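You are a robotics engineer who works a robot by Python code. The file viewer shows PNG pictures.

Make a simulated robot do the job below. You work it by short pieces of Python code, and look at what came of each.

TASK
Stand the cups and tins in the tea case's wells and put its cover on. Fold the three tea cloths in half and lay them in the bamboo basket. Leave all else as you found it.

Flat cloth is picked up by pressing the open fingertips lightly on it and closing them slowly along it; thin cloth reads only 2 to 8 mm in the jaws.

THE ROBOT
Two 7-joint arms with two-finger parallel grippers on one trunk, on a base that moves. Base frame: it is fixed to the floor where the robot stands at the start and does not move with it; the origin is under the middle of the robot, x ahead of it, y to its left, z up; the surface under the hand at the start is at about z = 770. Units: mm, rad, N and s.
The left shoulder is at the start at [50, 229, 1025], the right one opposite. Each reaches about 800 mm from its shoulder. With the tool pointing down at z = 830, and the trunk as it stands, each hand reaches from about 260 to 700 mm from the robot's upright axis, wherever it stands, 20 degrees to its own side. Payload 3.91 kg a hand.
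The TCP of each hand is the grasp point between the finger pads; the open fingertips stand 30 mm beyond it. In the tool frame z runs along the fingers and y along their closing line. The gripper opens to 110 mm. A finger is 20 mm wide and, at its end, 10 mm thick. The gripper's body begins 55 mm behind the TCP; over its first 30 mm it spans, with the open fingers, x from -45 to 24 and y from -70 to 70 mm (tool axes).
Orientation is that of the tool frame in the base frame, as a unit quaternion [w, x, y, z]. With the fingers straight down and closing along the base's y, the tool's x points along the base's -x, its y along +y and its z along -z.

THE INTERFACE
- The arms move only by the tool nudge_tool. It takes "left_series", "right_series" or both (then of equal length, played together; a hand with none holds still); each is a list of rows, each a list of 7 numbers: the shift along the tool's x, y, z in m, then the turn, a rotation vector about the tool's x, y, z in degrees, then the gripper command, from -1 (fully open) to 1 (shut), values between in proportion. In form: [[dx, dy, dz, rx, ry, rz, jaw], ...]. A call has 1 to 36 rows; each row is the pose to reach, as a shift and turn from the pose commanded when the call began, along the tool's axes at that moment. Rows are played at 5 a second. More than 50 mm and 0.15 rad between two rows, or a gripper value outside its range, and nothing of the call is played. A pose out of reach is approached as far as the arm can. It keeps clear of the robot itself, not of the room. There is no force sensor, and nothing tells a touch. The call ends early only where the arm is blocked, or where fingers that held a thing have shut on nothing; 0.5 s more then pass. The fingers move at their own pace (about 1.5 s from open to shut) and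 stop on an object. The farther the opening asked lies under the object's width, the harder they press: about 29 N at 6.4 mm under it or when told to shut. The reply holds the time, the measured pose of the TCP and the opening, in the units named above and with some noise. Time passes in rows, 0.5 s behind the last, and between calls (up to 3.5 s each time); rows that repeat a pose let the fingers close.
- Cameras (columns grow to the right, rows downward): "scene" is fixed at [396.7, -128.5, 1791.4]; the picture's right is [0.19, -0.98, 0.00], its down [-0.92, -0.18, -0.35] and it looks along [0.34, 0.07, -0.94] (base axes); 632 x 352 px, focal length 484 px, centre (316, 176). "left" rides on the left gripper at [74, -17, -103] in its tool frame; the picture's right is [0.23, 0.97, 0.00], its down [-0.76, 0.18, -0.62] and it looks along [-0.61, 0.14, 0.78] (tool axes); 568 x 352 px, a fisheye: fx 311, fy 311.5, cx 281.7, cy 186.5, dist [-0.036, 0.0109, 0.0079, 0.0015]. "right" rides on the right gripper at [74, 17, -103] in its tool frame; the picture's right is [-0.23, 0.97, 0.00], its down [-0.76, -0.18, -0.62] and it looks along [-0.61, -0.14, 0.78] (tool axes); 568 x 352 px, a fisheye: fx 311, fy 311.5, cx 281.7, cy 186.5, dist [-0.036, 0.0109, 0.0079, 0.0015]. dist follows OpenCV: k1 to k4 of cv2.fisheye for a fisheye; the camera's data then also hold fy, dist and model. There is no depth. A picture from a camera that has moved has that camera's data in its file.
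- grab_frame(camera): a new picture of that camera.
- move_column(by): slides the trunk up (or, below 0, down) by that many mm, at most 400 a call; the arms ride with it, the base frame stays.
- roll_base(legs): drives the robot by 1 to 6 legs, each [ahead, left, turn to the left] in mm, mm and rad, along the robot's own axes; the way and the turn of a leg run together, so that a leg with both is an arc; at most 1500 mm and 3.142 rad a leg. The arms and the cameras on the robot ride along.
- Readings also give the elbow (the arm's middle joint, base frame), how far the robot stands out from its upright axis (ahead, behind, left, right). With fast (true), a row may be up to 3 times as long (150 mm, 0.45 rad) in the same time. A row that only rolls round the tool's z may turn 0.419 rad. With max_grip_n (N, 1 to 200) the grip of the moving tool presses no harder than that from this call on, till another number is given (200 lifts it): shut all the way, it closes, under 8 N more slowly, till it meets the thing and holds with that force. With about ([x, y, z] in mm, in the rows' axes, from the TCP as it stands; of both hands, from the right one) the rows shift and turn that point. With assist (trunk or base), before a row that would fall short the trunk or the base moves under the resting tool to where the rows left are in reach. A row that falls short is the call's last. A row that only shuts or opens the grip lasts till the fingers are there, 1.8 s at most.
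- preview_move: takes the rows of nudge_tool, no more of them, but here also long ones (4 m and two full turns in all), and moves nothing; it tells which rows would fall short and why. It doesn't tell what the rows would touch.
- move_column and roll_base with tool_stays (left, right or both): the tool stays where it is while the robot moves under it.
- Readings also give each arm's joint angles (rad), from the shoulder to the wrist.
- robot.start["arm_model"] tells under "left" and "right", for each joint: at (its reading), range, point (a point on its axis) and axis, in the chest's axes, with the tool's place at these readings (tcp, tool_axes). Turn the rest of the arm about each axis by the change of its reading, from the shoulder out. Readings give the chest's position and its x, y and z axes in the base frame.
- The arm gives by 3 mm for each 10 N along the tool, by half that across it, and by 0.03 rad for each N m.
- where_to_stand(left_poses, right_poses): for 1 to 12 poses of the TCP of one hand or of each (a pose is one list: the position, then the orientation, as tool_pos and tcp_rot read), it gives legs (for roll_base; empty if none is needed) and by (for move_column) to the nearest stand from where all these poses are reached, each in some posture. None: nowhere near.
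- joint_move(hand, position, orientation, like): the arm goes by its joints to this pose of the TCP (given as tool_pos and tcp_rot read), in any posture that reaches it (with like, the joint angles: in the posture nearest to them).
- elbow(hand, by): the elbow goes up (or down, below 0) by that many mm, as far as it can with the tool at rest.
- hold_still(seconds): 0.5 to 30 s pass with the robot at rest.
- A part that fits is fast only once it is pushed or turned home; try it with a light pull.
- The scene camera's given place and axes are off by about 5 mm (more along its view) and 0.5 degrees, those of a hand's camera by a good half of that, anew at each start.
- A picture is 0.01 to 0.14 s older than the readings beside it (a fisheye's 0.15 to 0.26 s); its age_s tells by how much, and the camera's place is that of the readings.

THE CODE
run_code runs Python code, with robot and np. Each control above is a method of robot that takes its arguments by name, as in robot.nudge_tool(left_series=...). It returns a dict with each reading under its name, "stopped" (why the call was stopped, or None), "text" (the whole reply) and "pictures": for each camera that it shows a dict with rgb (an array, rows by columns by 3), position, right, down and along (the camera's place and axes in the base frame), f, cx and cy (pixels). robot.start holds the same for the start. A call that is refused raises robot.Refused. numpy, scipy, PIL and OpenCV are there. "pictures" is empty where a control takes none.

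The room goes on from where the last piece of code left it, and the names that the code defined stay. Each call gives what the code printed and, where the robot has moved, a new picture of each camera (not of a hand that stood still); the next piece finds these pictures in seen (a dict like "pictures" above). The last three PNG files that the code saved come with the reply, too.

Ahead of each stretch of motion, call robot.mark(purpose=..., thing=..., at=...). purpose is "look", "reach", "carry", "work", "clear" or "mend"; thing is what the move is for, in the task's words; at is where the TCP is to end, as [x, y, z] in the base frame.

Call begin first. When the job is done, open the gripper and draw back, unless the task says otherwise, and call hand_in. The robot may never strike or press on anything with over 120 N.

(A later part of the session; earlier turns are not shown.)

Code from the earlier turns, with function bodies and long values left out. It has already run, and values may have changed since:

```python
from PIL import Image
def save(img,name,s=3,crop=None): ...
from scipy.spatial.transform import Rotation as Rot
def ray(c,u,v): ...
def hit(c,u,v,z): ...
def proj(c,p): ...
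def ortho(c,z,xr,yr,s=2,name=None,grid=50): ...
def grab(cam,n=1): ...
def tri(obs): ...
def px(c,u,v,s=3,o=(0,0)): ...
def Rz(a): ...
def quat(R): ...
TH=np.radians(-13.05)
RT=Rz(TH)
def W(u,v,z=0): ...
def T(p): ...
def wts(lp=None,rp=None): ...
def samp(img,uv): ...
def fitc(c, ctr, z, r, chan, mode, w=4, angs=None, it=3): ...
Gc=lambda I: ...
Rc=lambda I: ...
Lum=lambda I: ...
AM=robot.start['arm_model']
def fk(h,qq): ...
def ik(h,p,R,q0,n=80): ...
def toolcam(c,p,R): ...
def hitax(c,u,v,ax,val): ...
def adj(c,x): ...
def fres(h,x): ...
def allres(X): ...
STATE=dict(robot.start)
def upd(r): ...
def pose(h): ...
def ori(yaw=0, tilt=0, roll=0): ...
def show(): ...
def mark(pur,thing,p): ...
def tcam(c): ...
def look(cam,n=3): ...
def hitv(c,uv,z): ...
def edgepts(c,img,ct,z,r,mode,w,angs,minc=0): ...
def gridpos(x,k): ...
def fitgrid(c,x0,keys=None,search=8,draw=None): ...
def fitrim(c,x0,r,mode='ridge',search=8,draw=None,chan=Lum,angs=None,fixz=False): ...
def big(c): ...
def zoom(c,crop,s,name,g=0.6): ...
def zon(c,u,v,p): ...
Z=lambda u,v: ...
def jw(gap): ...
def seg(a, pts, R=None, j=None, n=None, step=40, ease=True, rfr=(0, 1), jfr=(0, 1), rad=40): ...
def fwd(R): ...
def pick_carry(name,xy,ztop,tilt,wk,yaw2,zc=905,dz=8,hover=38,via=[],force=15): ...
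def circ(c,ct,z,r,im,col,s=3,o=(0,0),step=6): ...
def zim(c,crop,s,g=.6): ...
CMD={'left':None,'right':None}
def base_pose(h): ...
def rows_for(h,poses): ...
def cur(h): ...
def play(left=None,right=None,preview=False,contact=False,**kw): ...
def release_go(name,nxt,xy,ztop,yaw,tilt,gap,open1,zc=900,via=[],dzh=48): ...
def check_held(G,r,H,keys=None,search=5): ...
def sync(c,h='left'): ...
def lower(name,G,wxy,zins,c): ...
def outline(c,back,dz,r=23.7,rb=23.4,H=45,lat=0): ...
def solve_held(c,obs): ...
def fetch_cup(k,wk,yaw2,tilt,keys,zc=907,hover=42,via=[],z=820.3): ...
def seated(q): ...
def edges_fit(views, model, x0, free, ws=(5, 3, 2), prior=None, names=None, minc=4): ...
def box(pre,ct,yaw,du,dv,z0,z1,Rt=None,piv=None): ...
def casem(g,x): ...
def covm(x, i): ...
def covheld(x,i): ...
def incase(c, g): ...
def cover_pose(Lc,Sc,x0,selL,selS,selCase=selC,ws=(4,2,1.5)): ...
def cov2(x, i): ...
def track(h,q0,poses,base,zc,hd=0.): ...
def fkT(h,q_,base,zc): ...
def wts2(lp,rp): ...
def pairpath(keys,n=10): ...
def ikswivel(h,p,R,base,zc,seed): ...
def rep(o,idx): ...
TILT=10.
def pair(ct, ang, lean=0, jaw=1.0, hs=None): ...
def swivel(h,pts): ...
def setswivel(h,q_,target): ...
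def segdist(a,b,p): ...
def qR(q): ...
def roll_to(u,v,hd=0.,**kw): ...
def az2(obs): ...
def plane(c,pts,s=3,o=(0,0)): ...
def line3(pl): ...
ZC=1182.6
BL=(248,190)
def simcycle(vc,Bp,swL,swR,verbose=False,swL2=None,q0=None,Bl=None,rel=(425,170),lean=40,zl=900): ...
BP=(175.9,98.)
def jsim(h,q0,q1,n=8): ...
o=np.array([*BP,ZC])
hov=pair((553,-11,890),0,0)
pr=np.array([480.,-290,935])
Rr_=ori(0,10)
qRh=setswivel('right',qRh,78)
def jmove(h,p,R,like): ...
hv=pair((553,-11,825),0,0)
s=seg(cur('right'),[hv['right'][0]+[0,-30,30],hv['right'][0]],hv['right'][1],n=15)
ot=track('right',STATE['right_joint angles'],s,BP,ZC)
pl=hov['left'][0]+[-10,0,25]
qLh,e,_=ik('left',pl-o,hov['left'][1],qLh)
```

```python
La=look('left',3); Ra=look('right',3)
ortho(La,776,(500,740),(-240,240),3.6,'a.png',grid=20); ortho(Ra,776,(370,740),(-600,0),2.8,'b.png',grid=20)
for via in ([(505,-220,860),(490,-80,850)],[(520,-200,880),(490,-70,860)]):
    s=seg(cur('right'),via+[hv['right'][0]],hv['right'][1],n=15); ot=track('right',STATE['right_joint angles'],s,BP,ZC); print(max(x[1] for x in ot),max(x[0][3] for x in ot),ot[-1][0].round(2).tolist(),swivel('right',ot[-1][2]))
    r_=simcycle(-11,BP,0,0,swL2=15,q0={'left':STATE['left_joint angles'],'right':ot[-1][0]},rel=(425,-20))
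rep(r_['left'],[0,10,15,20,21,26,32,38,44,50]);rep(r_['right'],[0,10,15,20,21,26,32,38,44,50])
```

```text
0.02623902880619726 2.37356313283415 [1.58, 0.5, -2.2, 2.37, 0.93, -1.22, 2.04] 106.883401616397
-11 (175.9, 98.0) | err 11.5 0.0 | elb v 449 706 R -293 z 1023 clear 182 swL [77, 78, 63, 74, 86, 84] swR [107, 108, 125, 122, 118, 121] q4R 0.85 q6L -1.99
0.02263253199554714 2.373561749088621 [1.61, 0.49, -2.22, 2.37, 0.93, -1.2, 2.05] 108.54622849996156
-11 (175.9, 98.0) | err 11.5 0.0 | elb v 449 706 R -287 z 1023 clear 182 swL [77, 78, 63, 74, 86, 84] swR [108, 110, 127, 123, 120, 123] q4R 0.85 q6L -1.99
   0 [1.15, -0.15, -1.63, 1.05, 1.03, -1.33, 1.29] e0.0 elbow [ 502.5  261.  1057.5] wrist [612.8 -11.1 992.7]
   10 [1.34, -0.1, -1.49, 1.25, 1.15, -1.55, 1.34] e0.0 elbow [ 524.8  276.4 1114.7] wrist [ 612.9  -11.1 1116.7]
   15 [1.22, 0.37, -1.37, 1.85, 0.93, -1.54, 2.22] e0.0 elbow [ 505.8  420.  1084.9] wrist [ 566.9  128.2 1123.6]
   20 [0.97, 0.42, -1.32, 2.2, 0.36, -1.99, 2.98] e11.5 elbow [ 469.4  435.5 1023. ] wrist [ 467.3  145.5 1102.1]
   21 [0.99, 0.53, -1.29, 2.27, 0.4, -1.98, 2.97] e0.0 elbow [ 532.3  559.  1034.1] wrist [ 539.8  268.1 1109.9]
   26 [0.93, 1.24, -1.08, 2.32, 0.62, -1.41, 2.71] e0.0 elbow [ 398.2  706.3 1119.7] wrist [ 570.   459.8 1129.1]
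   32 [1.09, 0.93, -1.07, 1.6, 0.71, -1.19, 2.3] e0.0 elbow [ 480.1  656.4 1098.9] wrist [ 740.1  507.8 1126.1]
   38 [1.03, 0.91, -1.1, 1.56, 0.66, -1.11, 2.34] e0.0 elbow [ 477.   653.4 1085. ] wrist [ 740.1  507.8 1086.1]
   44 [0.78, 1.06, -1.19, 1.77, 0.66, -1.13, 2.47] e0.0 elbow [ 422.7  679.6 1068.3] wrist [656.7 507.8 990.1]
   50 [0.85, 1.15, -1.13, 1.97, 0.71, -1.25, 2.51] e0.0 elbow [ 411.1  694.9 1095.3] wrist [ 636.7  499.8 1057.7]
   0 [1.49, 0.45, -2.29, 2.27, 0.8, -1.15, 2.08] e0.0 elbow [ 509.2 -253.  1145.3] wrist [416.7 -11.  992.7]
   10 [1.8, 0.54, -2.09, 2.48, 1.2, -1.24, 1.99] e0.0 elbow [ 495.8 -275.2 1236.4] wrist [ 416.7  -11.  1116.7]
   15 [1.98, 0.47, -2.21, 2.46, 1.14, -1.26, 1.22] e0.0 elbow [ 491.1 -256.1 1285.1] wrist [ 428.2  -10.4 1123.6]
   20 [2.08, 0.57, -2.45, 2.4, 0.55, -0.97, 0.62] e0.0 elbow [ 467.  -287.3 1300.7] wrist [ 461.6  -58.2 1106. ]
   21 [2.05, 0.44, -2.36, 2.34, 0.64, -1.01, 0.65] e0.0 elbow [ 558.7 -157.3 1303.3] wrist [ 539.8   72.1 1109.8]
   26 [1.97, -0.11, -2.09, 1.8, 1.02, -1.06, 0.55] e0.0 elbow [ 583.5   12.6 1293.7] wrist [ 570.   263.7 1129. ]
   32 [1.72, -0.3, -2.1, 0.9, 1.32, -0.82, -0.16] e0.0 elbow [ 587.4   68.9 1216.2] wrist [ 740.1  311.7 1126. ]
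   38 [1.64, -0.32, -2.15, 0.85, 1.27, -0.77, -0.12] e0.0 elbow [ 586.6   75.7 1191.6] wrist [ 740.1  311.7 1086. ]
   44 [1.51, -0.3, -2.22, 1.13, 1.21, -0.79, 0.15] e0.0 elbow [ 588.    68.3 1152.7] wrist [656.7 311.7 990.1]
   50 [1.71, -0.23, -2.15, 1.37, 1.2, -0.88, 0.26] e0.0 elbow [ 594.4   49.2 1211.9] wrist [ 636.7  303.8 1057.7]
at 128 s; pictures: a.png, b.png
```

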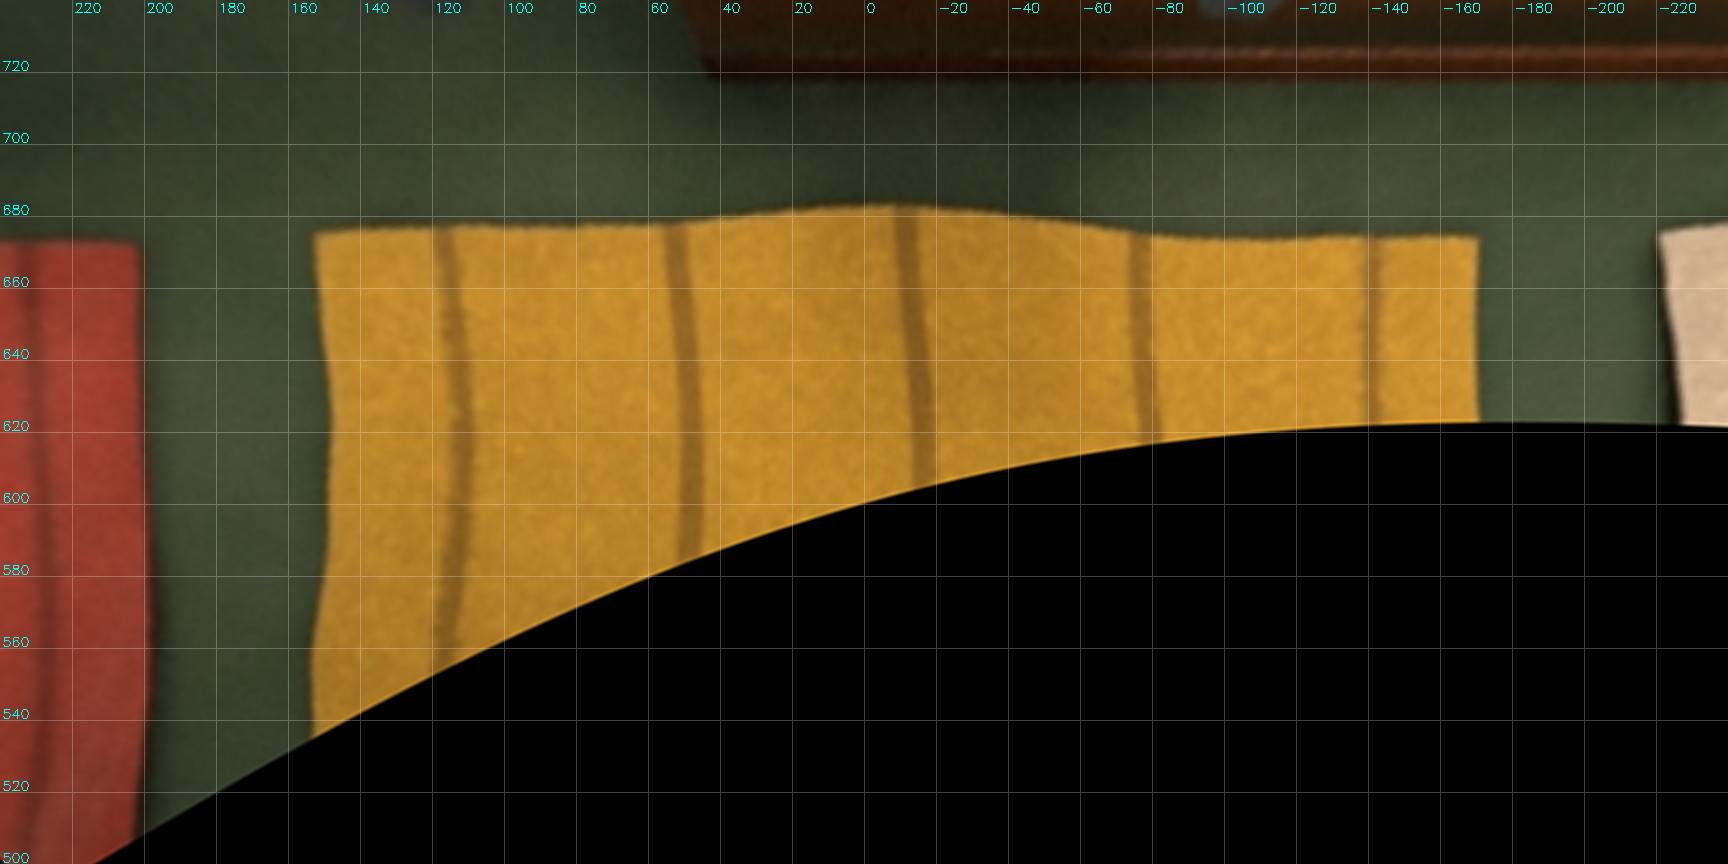

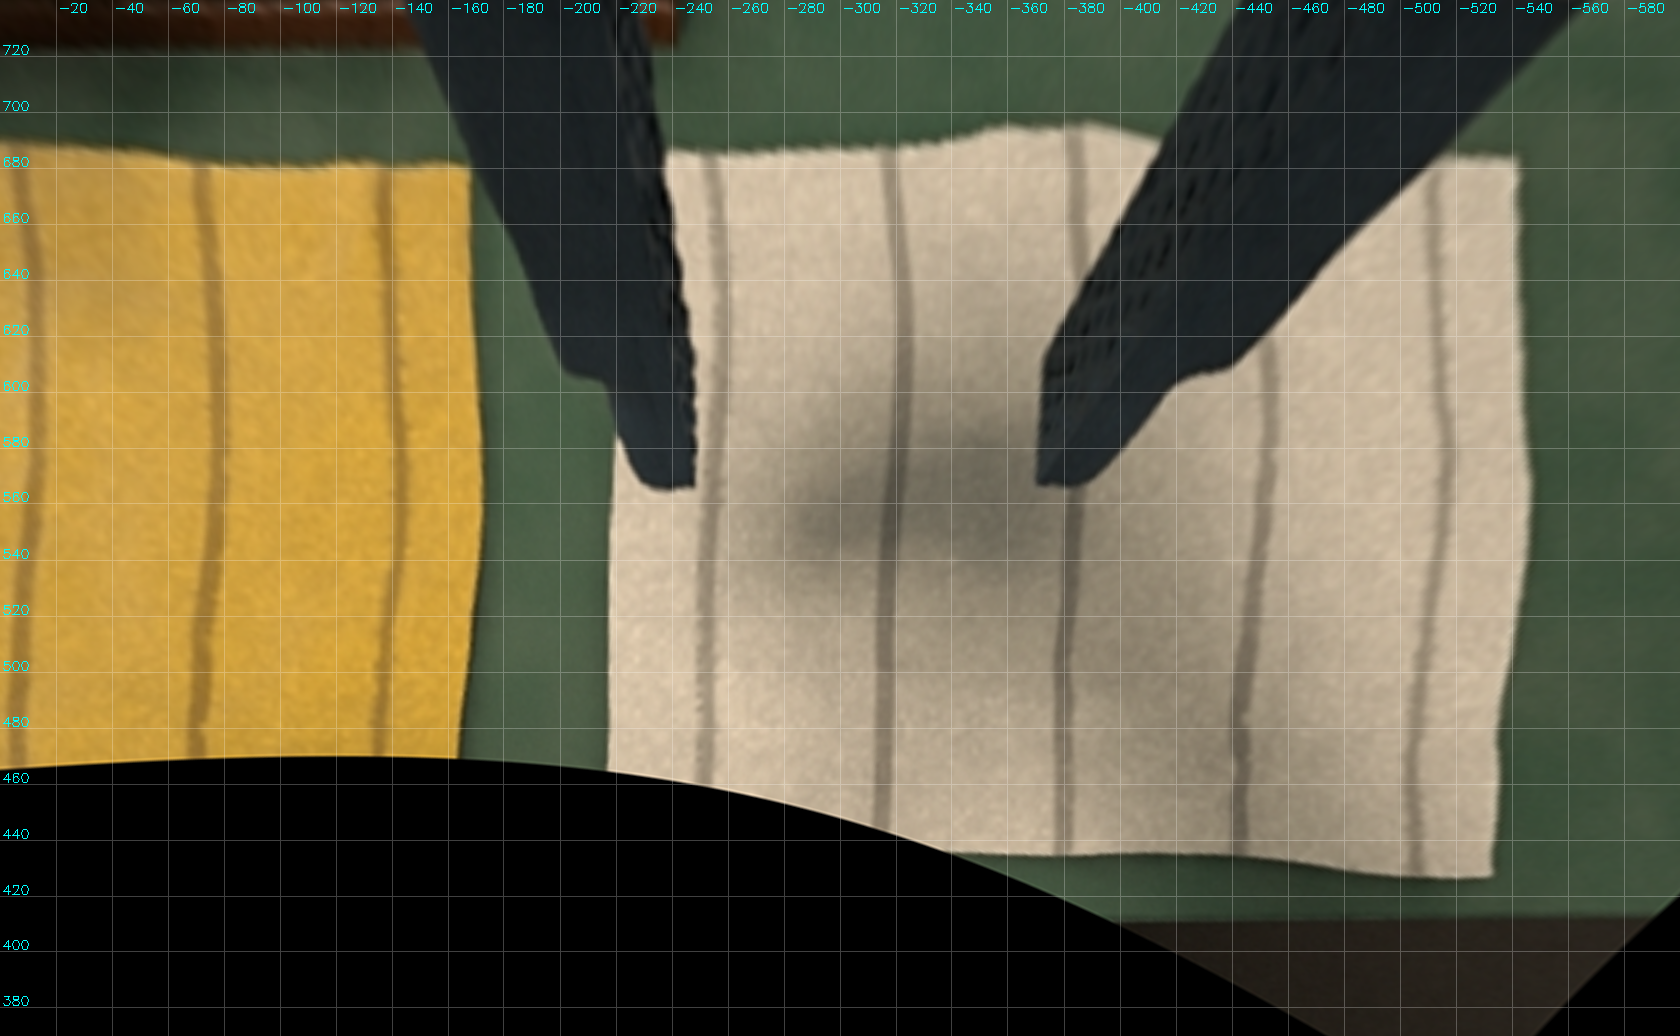

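```python
def at_tip(tip,R): return np.asarray(tip,float)-30*R[:,2]
R0_=ori(0,TILT); J0=jw(56)
pl=at_tip((652,-10,812),R0_); pr=at_tip((460,-5,812),R0_)
sr=seg(cur('right'),[(505,-220,860),(490,-80,846),pr],R0_,J0); sl=seg(cur('left'),[pl],R0_,J0,n=len(sr))
t=play(sl,sr,preview=True); print(t,len(sr))
if t=='every row is in reach':
    mark('reach','yellow tea cloth',pl); play(sl,sr); show()
    La=look('left',3); Ra=look('right',3)
    ortho(La,776,(560,740),(-200,180),4.5,'a.png',grid=20); ortho(Ra,776,(370,600),(-200,180),4.5,'b.png',grid=20)
```

```text
every row is in reach 11
left rows 11 at [646.9  -9.6 841.5] err [ 0.1  0.4 -0. ] rot err 0.26 gap 56.6 elbow [ 508.6  268.  1073.9]
right rows 11 at [455.7  -4.  842. ] err [0.9 1.  0.5] rot err 0.52 gap 56.2 elbow [ 482.7 -285.6 1114.8]
left [646.9  -9.6 841.5] yaw 0.2 z [0.174, 0.004, -0.985] gap 56.6 elbow [ 508.6  268.  1073.9] q [1.21, -0.13, -1.59, 1.11, 1.06, -1.4, 1.3]
right [455.7  -4.  842. ] yaw -0.4 z [0.178, -0.0, -0.984] gap 56.2 elbow [ 482.7 -285.6 1114.8] q [1.35, 0.59, -2.0, 2.32, 0.87, -1.37, 1.89]
base [175.5  97.9] -0.0 chest z 1182.4 t 130.5
at 131 s; pictures: scene, right, left, a.png, b.png
```

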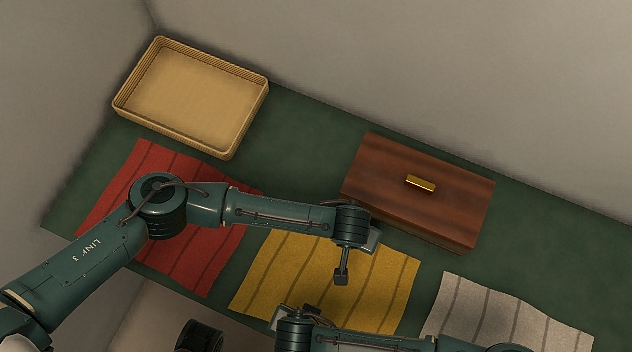

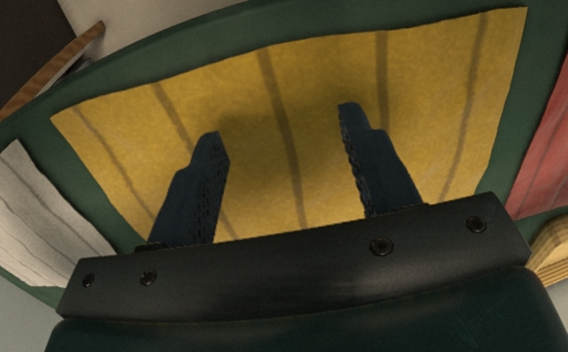

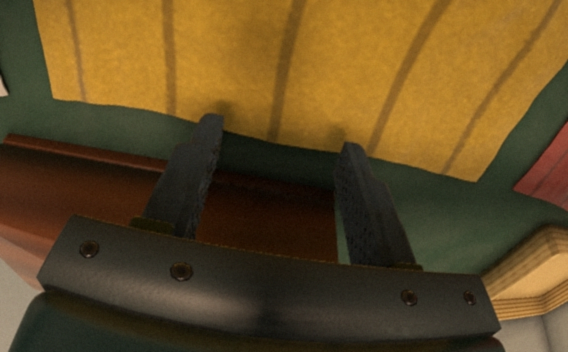

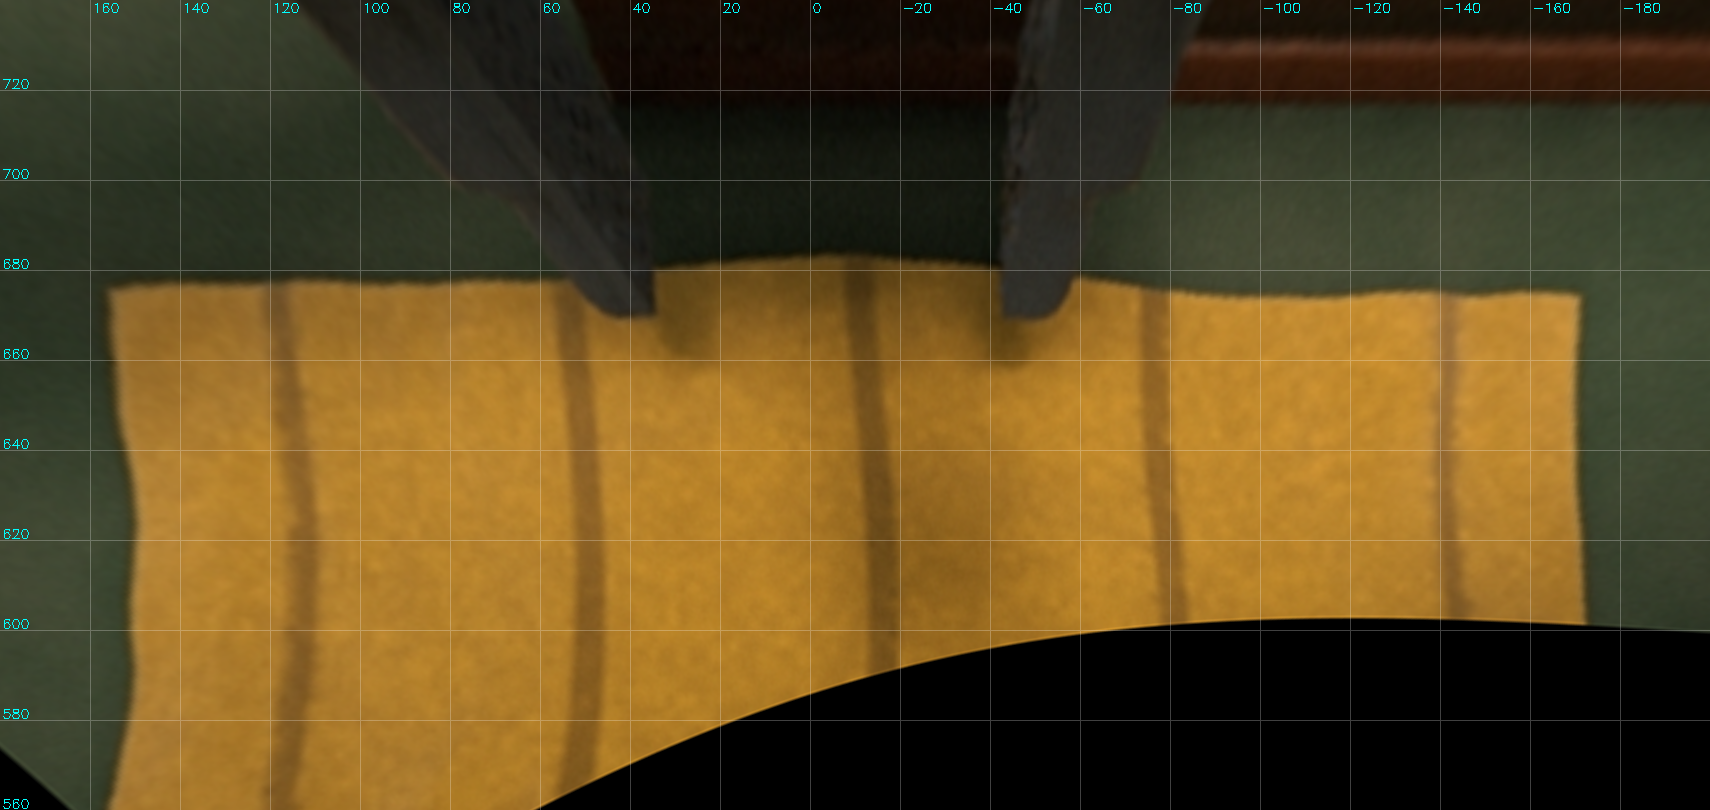

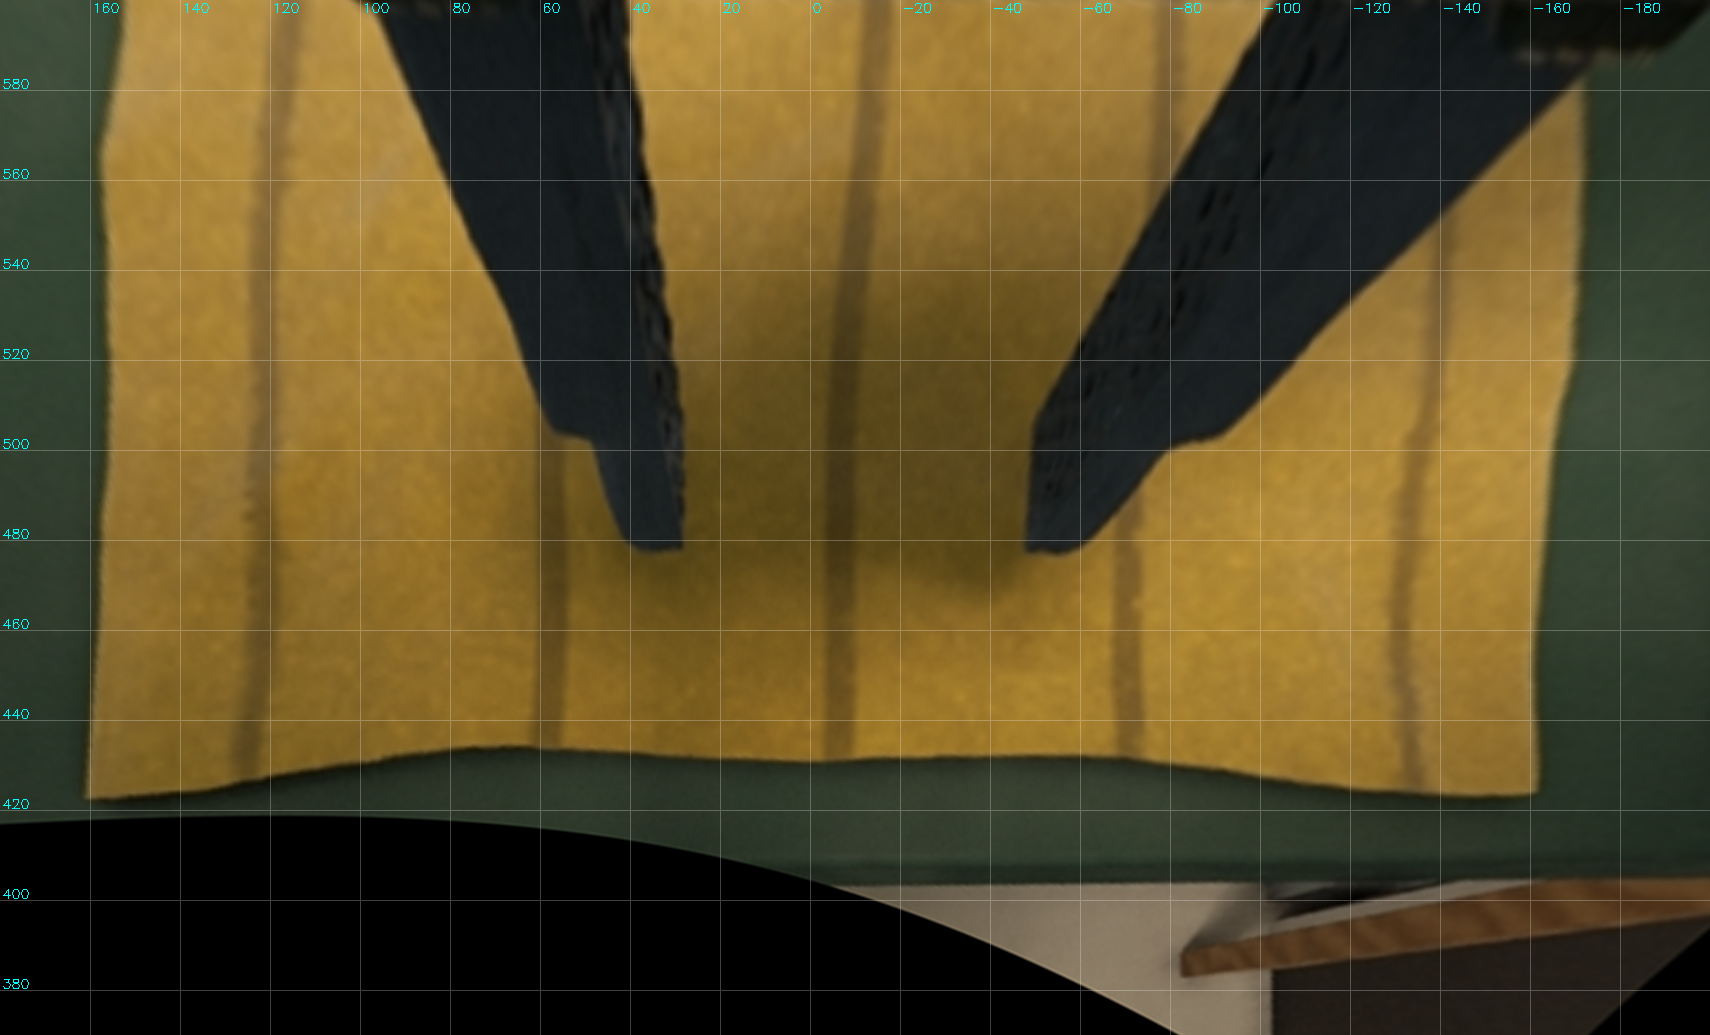

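```python
TL=np.array([652,-9.3,775.5]); TR=np.array([460,-2.5,774.])
def down(tip,R,j): return [(at_tip(tip+[0,0,d],R),R,j) for d in (20,8,2,0)]
sync(La); sync(Ra,'right')
mark('reach','yellow tea cloth',at_tip(TL,R0_)); play(down(TL,R0_,J0),down(TR,R0_,J0),contact=True)
```

```text
left rows 4 at [646.6  -9.7 805.4] err [-0.2 -0.4  0.4] rot err 0.26 gap 54.0 elbow [ 500.2  260.7 1057. ]
right rows 4 at [455.1  -2.8 804.3] err [ 0.3 -0.3  0.8] rot err 0.19 gap 56.2 elbow [ 480.6 -279.7 1095. ]
at 132 s; pictures: scene, right, left
```

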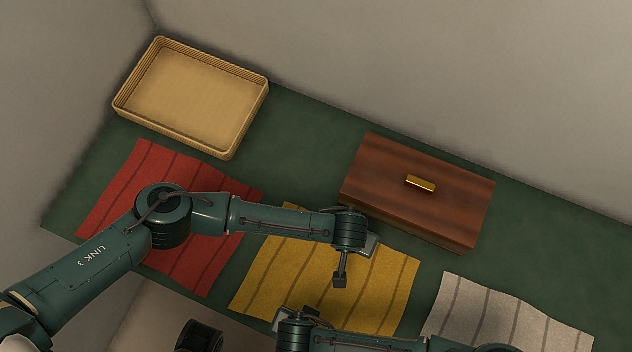

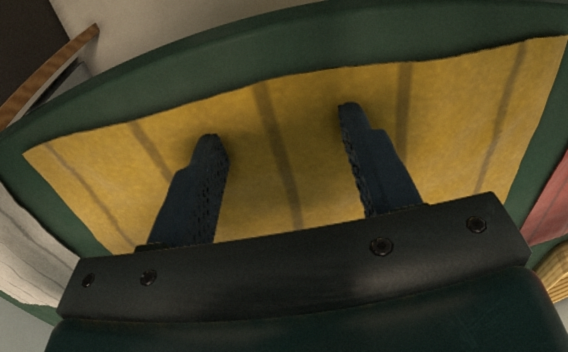

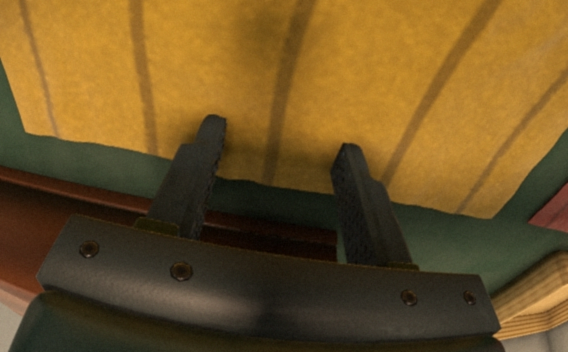

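```python
TL[2]-=2.2; TR[2]-=2.
play([(at_tip(TL,R0_),R0_,J0)],[(at_tip(TR,R0_),R0_,J0)],contact=True)
La=look('left',2); Ra=look('right',2); print(La['tp'],Ra['tp'])
Image.fromarray(np.hstack([zim(La,(180,70,400,220),4),zim(Ra,(180,70,400,220),4)])).save('a.png')
```

```text
left rows 1 at [646.6  -9.3 805. ] err [-0.2 -0.   2.2] rot err 0.18 gap 56.2 elbow [ 500.1  260.6 1056. ]
right rows 1 at [455.1  -2.7 804.1] err [ 0.3 -0.2  2.6] rot err 0.42 gap 56.2 elbow [ 480.6 -279.8 1093.8]
[646.4  -9.4 805.1] [455.5  -2.8 804. ]
at 133 s; pictures: scene, a.png
```

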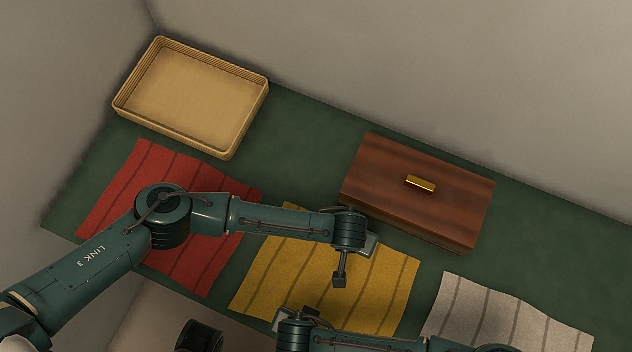

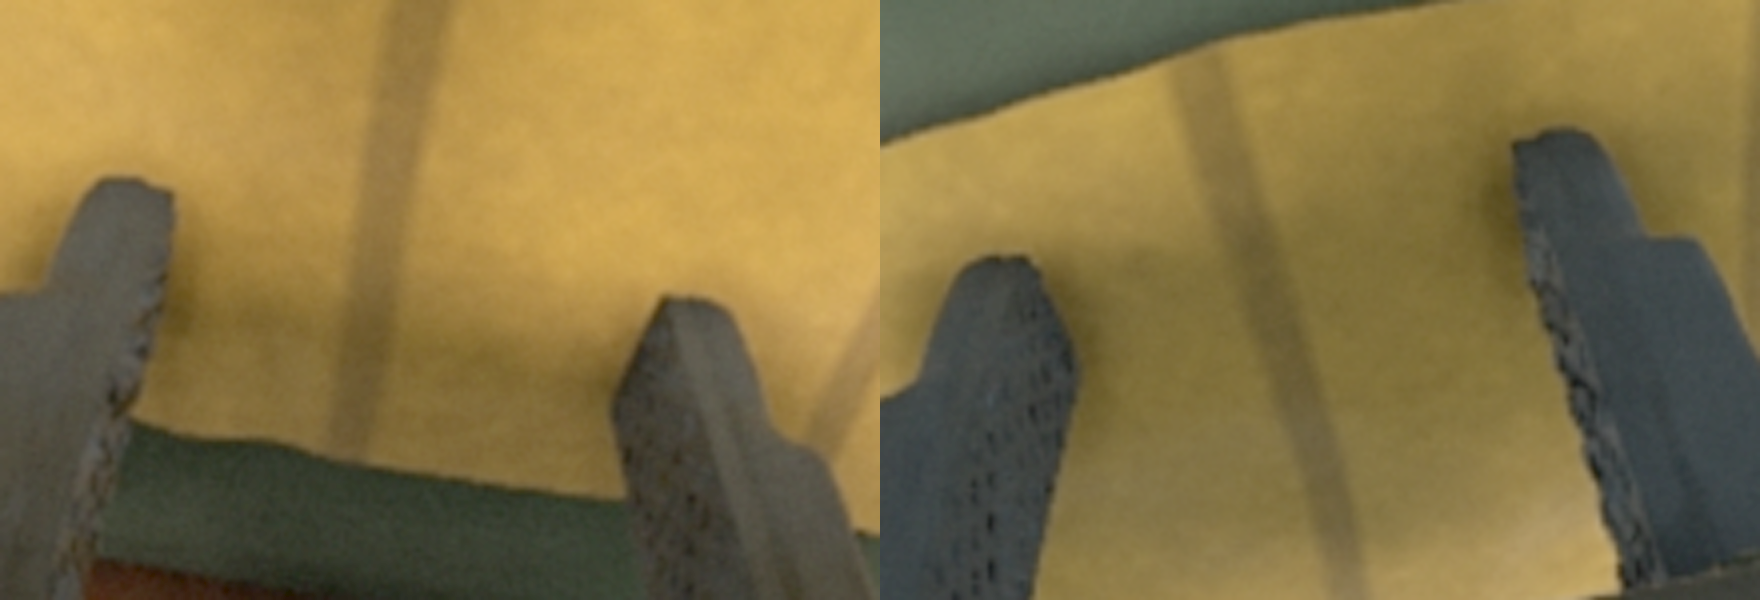

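```python
def closing(tip,R): return [(at_tip(tip,R),R,jw(g)) for g in (50,44,38,32,26,20,14,0)]
mark('work','yellow tea cloth',at_tip(TL,R0_)); play(closing(TL,R0_),closing(TR,R0_),contact=True)
La=look('left',2); Ra=look('right',2); save(La['rgb'],'a.png',2.5); save(Ra['rgb'],'b.png',2.5)
```

```text
left rows 8 at [646.7  -8.8 805.1] err [-0.1  0.5  2.3] rot err 0.28 gap 3.0 elbow [ 500.1  260.6 1056. ]
right rows 8 at [455.2  -2.6 804. ] err [ 0.4 -0.1  2.5] rot err 0.38 gap 3.0 elbow [ 479.6 -279.9 1094.1]
at 137 s; pictures: scene, right, left, a.png, b.png
```

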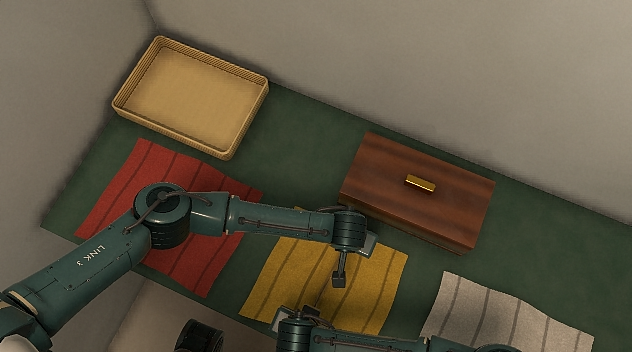

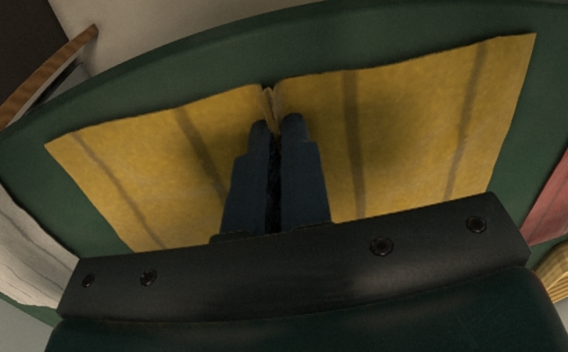

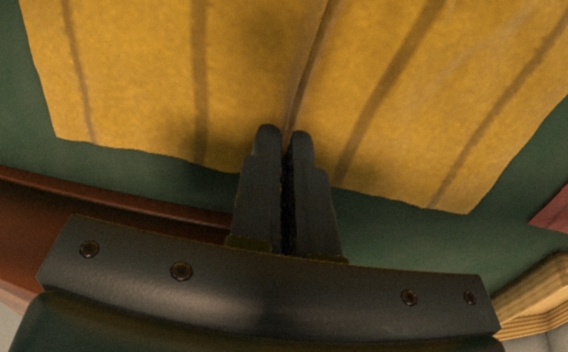

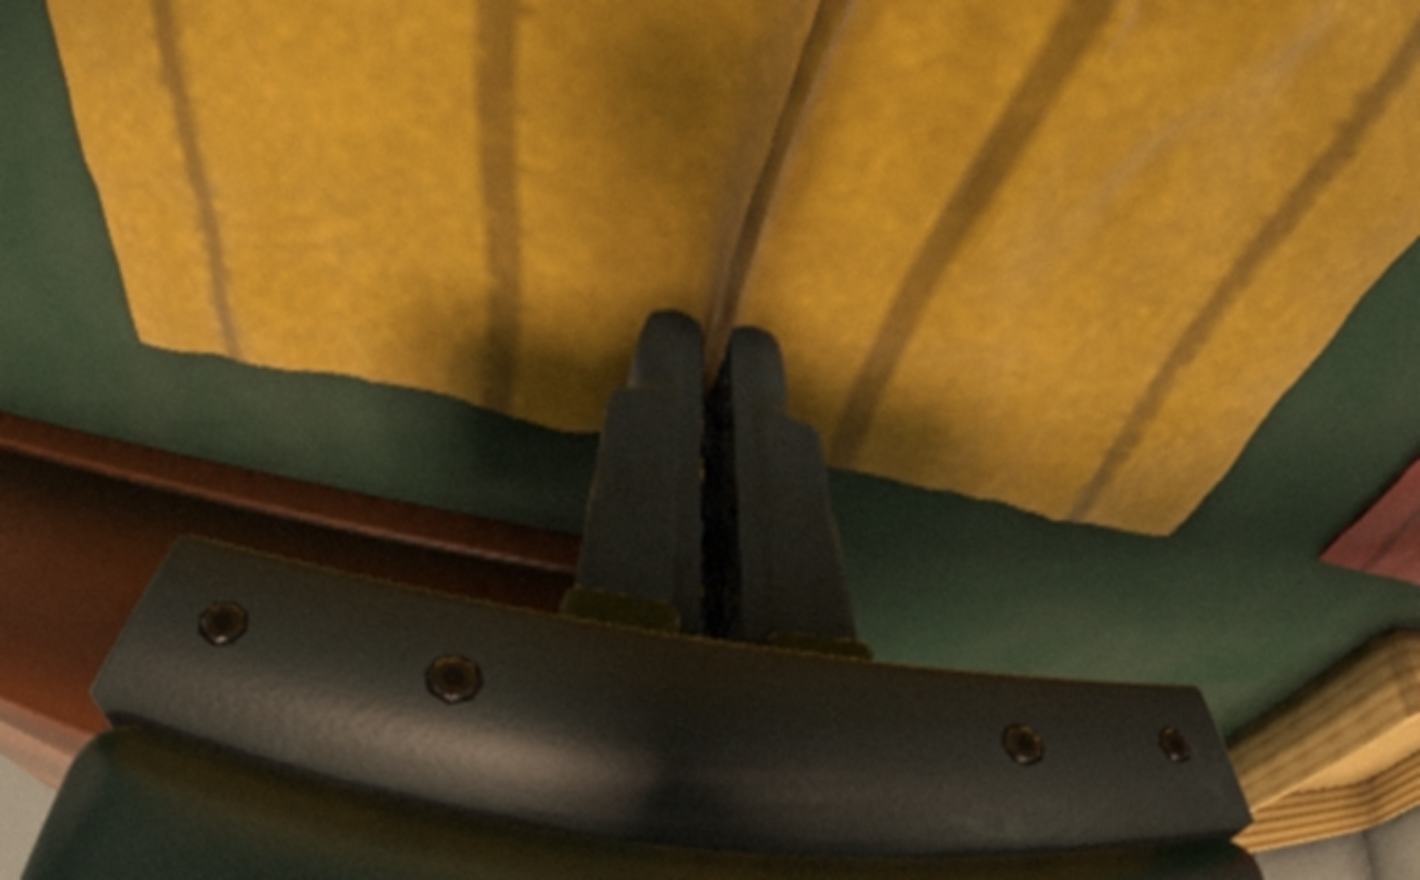

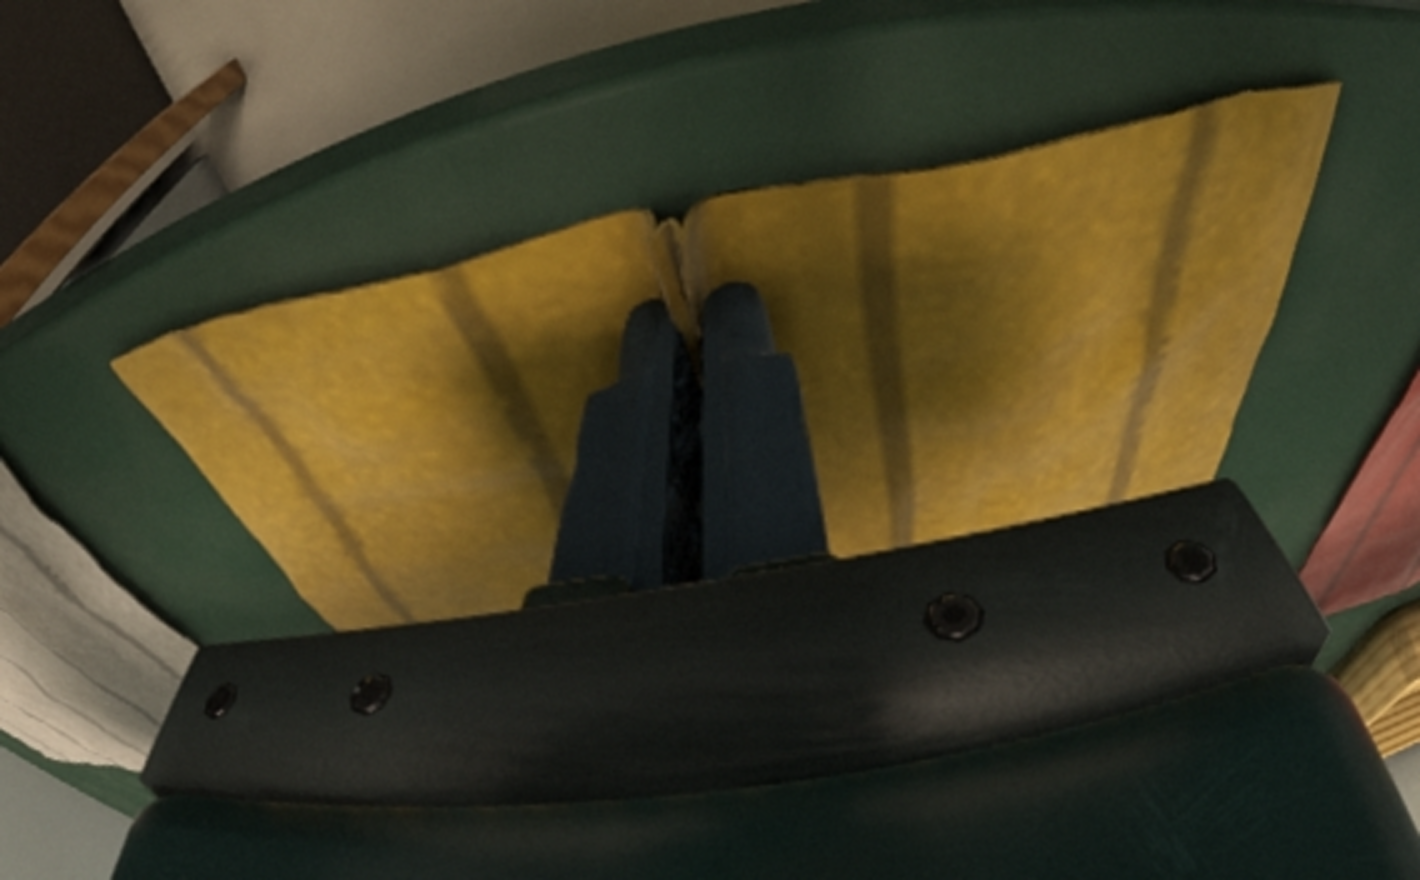

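```python
HS=95.
def keypath(keys,n=6):
    L,Rr=pairpath(keys,n); return {'left':L,'right':Rr}
def simA(mid,sw,Bp=BP,Bl=BL,start=(556,-6,776,0,0),q0=None,verbose=False,k2=None):
    q0=q0 or {h:STATE[h+'_joint angles'] for h in ('left','right')}
    P1=keypath([start,(start[0],start[1],880,0,0),mid],8); d=np.array(Bl)-np.array(Bp)
    k2=[(mid[0]+d[0],mid[1]+d[1],*mid[2:])]+(k2 or [(760,420,965,90,42),(885,448,965,90,42),(885,448,925,90,42),(755,448,797,90,27),(745,440,870,90,30)])
    P2=keypath(k2); res={}
    for h in q0:
        o1=track(h,q0[h],P1[h],Bp,ZC); q_=o1[-1][0]
        if h=='left' and sw is not None: q_=setswivel(h,q_,sw); s_=swivel(h,fk(h,q_)[2]); e0=o1[-1][2][3]; e1=fkT(h,q_,Bp,ZC)[2][3]
        res[h]=o1+track(h,q_,P2[h],Bl,ZC)
    L,Rr=res['left'],res['right']
    cl=min(min(segdist(a[2][3],a[2][5],b[2][5]),segdist(b[2][3],b[2][5],a[2][5])) for a,b in zip(L,Rr))
    mg=lambda h:min(min((x[0]-np.array(AM[h]['range'])[:,0]).min(),(np.array(AM[h]['range'])[:,1]-x[0]).min()) for x in res[h])
    print(mid,'err %.1f %.1f'%(max(x[1] for x in L),max(x[1] for x in Rr)),'margin %.2f %.2f'%(mg('left'),mg('right')),'elb v %.0f %.0f'%(max(x[2][3][1] for x in L[:16]),max(x[2][3][1] for x in L[16:])),'z %.0f'%min(x[2][3][2] for x in L),'clear %.0f'%cl,*(('sw %.0f'%s_,e0,e1) if sw is not None else ()))
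    if verbose:
        for h in res: print(h); rep(res[h],[0,7,11,15,16,21,27,33,39,45])
    return res
for mid in ((600,200,930,60,25),(600,200,930,75,35),(610,230,930,70,35),(610,200,930,90,42),(620,160,930,60,35),(620,220,930,80,40)):
    r_=simA(mid,15)
```

```text
(600, 200, 930, 60, 25) err 0.0 0.0 margin 0.07 0.08 elb v 561 528 z 899 clear 178 sw 20 [ 412.3  561.3 1099.6] [364.1 400.4 914.2]
(600, 200, 930, 75, 35) err 0.0 0.0 margin 0.15 0.08 elb v 570 523 z 893 clear 178 sw 15 [ 394.5  569.7 1086.7] [312.5 387.1 890.3]
(610, 230, 930, 70, 35) err 0.0 0.0 margin 0.20 0.08 elb v 590 514 z 894 clear 178 sw 16 [ 369.3  590.  1100.2] [314.5 398.6 893.5]
(610, 200, 930, 90, 42) err 0.0 0.0 margin 0.04 0.08 elb v 551 539 z 888 clear 178 sw 15 [ 407.   550.7 1065.5] [288.8 384.9 883.9]
(620, 160, 930, 60, 35) err 0.0 0.0 margin 0.23 0.08 elb v 546 518 z 896 clear 178 sw 15 [ 421.1  545.7 1079.6] [348.  373.5 900.7]
(620, 220, 930, 80, 40) err 0.0 0.0 margin 0.20 0.08 elb v 579 525 z 890 clear 178 sw 16 [ 380.   578.6 1085.2] [297.1 393.  887.5]
at 137 s; pictures: none, as the robot has not moved
```

```python
def pairrows(keys,step=30,rstep=6.5,blend=None,jaw=1.,rad=.35,n=None,ease=.15):
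    # smooth path through pair keys (u,v,z,ang,lean); blend: start offsets of each hand, faded out along the way
    K=np.array(keys,float); Wt=np.array([1,1,1,step/rstep,step/rstep]); C=[K[0]]
    for i in range(1,len(K)-1):
        s=K[i]+(K[i-1]-K[i])*rad; e=K[i]+(K[i+1]-K[i])*rad
        C+=[(1-t)**2*s+2*t*(1-t)*K[i]+t*t*e for t in np.linspace(0,1,10)]
    C=np.array(C+[K[-1]]); s=np.r_[0,np.cumsum(np.linalg.norm(np.diff(C*Wt,axis=0),axis=1)+1e-9)]
    n=n or int(np.ceil(s[-1]/step/(1-ease))); t=np.arange(1,n+1)/n; e=ease
    t=np.where(t<e,t*t/(2*e),np.where(t>1-e,1-e-(1-t)**2/(2*e),t-e/2))/(1-e)
    out={'left':[],'right':[]}; p0=pair(K[0][:3],K[0][3],K[0][4])
    for x in t:
        k=np.array([np.interp(x*s[-1],s,C[:,i]) for i in range(5)]); p=pair(k[:3],k[3],k[4],jaw)
        for h in out:
            a=cur(h) if blend is None else blend[h]; f=1-min(1,x*1.5)
            dR=Rot.from_matrix(a[1]@p0[h][1].T).as_rotvec()
            out[h].append((p[h][0]+(a[0]-p0[h][0])*f,Rot.from_rotvec(dR*f).as_matrix()@p[h][1],jaw))
    return out['left'],out['right']
def safe(sl,sr,vmax=552,vminR=-615):
    b=STATE['robot x, y, heading']; B=T([b[0],b[1],0])[:2]; zc=STATE['chest position'][2]; hd=np.degrees(b[2]-TH)
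    a=track('left',STATE['left_joint angles'],sl,B,zc,hd); c_=track('right',STATE['right_joint angles'],sr,B,zc,hd)
    t=play(sl,sr,preview=True); ev=max(x[2][3][1] for x in a); er=min(x[2][3][1] for x in c_); ez=min(x[2][3][2] for x in a+c_)
    print(len(sl),'rows;',t,'| left elbow v %.0f, right elbow v %.0f, lowest %.0f, err %.1f'%(ev,er,ez,max(x[1] for x in a+c_)))
    return t=='every row is in reach' and ev<vmax and er>vminR and ez>855
MID=(612,135,960,65,35); r_=simA(MID,15)
sl,sr=pairrows([(556,-6,773,0,0),(556,-6,915,0,0),MID],step=27)
if safe(sl,sr):
    mark('work','yellow tea cloth',sl[-1][0]); play(sl,sr)
    La=look('left',2); Ra=look('right',2); Sa=look('scene',2); save(La['rgb'],'a.png',2.5); save(Ra['rgb'],'b.png',2.5); save(Sa['rgb'],'c.png',2.5)
```

```text
(612, 135, 960, 65, 35) err 0.0 0.0 margin 0.11 0.08 elb v 525 525 z 898 clear 178 sw 15 [ 445.2  524.6 1085.6] [368.5 356.3 908.1]
21 rows; every row is in reach | left elbow v 524, right elbow v -289, lowest 1057, err 0.0
left rows 21 at [635.1 223.8 983.9] err [ 0.5  0.2 -0.3] rot err 0.31 gap 3.0 elbow [ 445.2  524.1 1085. ]
right rows 21 at [555.2  50.8 984.9] err [ 0.9 -0.6  0.7] rot err 0.15 gap 3.0 elbow [ 516.9 -202.5 1251. ]
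at 141 s; pictures: scene, right, left, a.png, b.png, c.png
```

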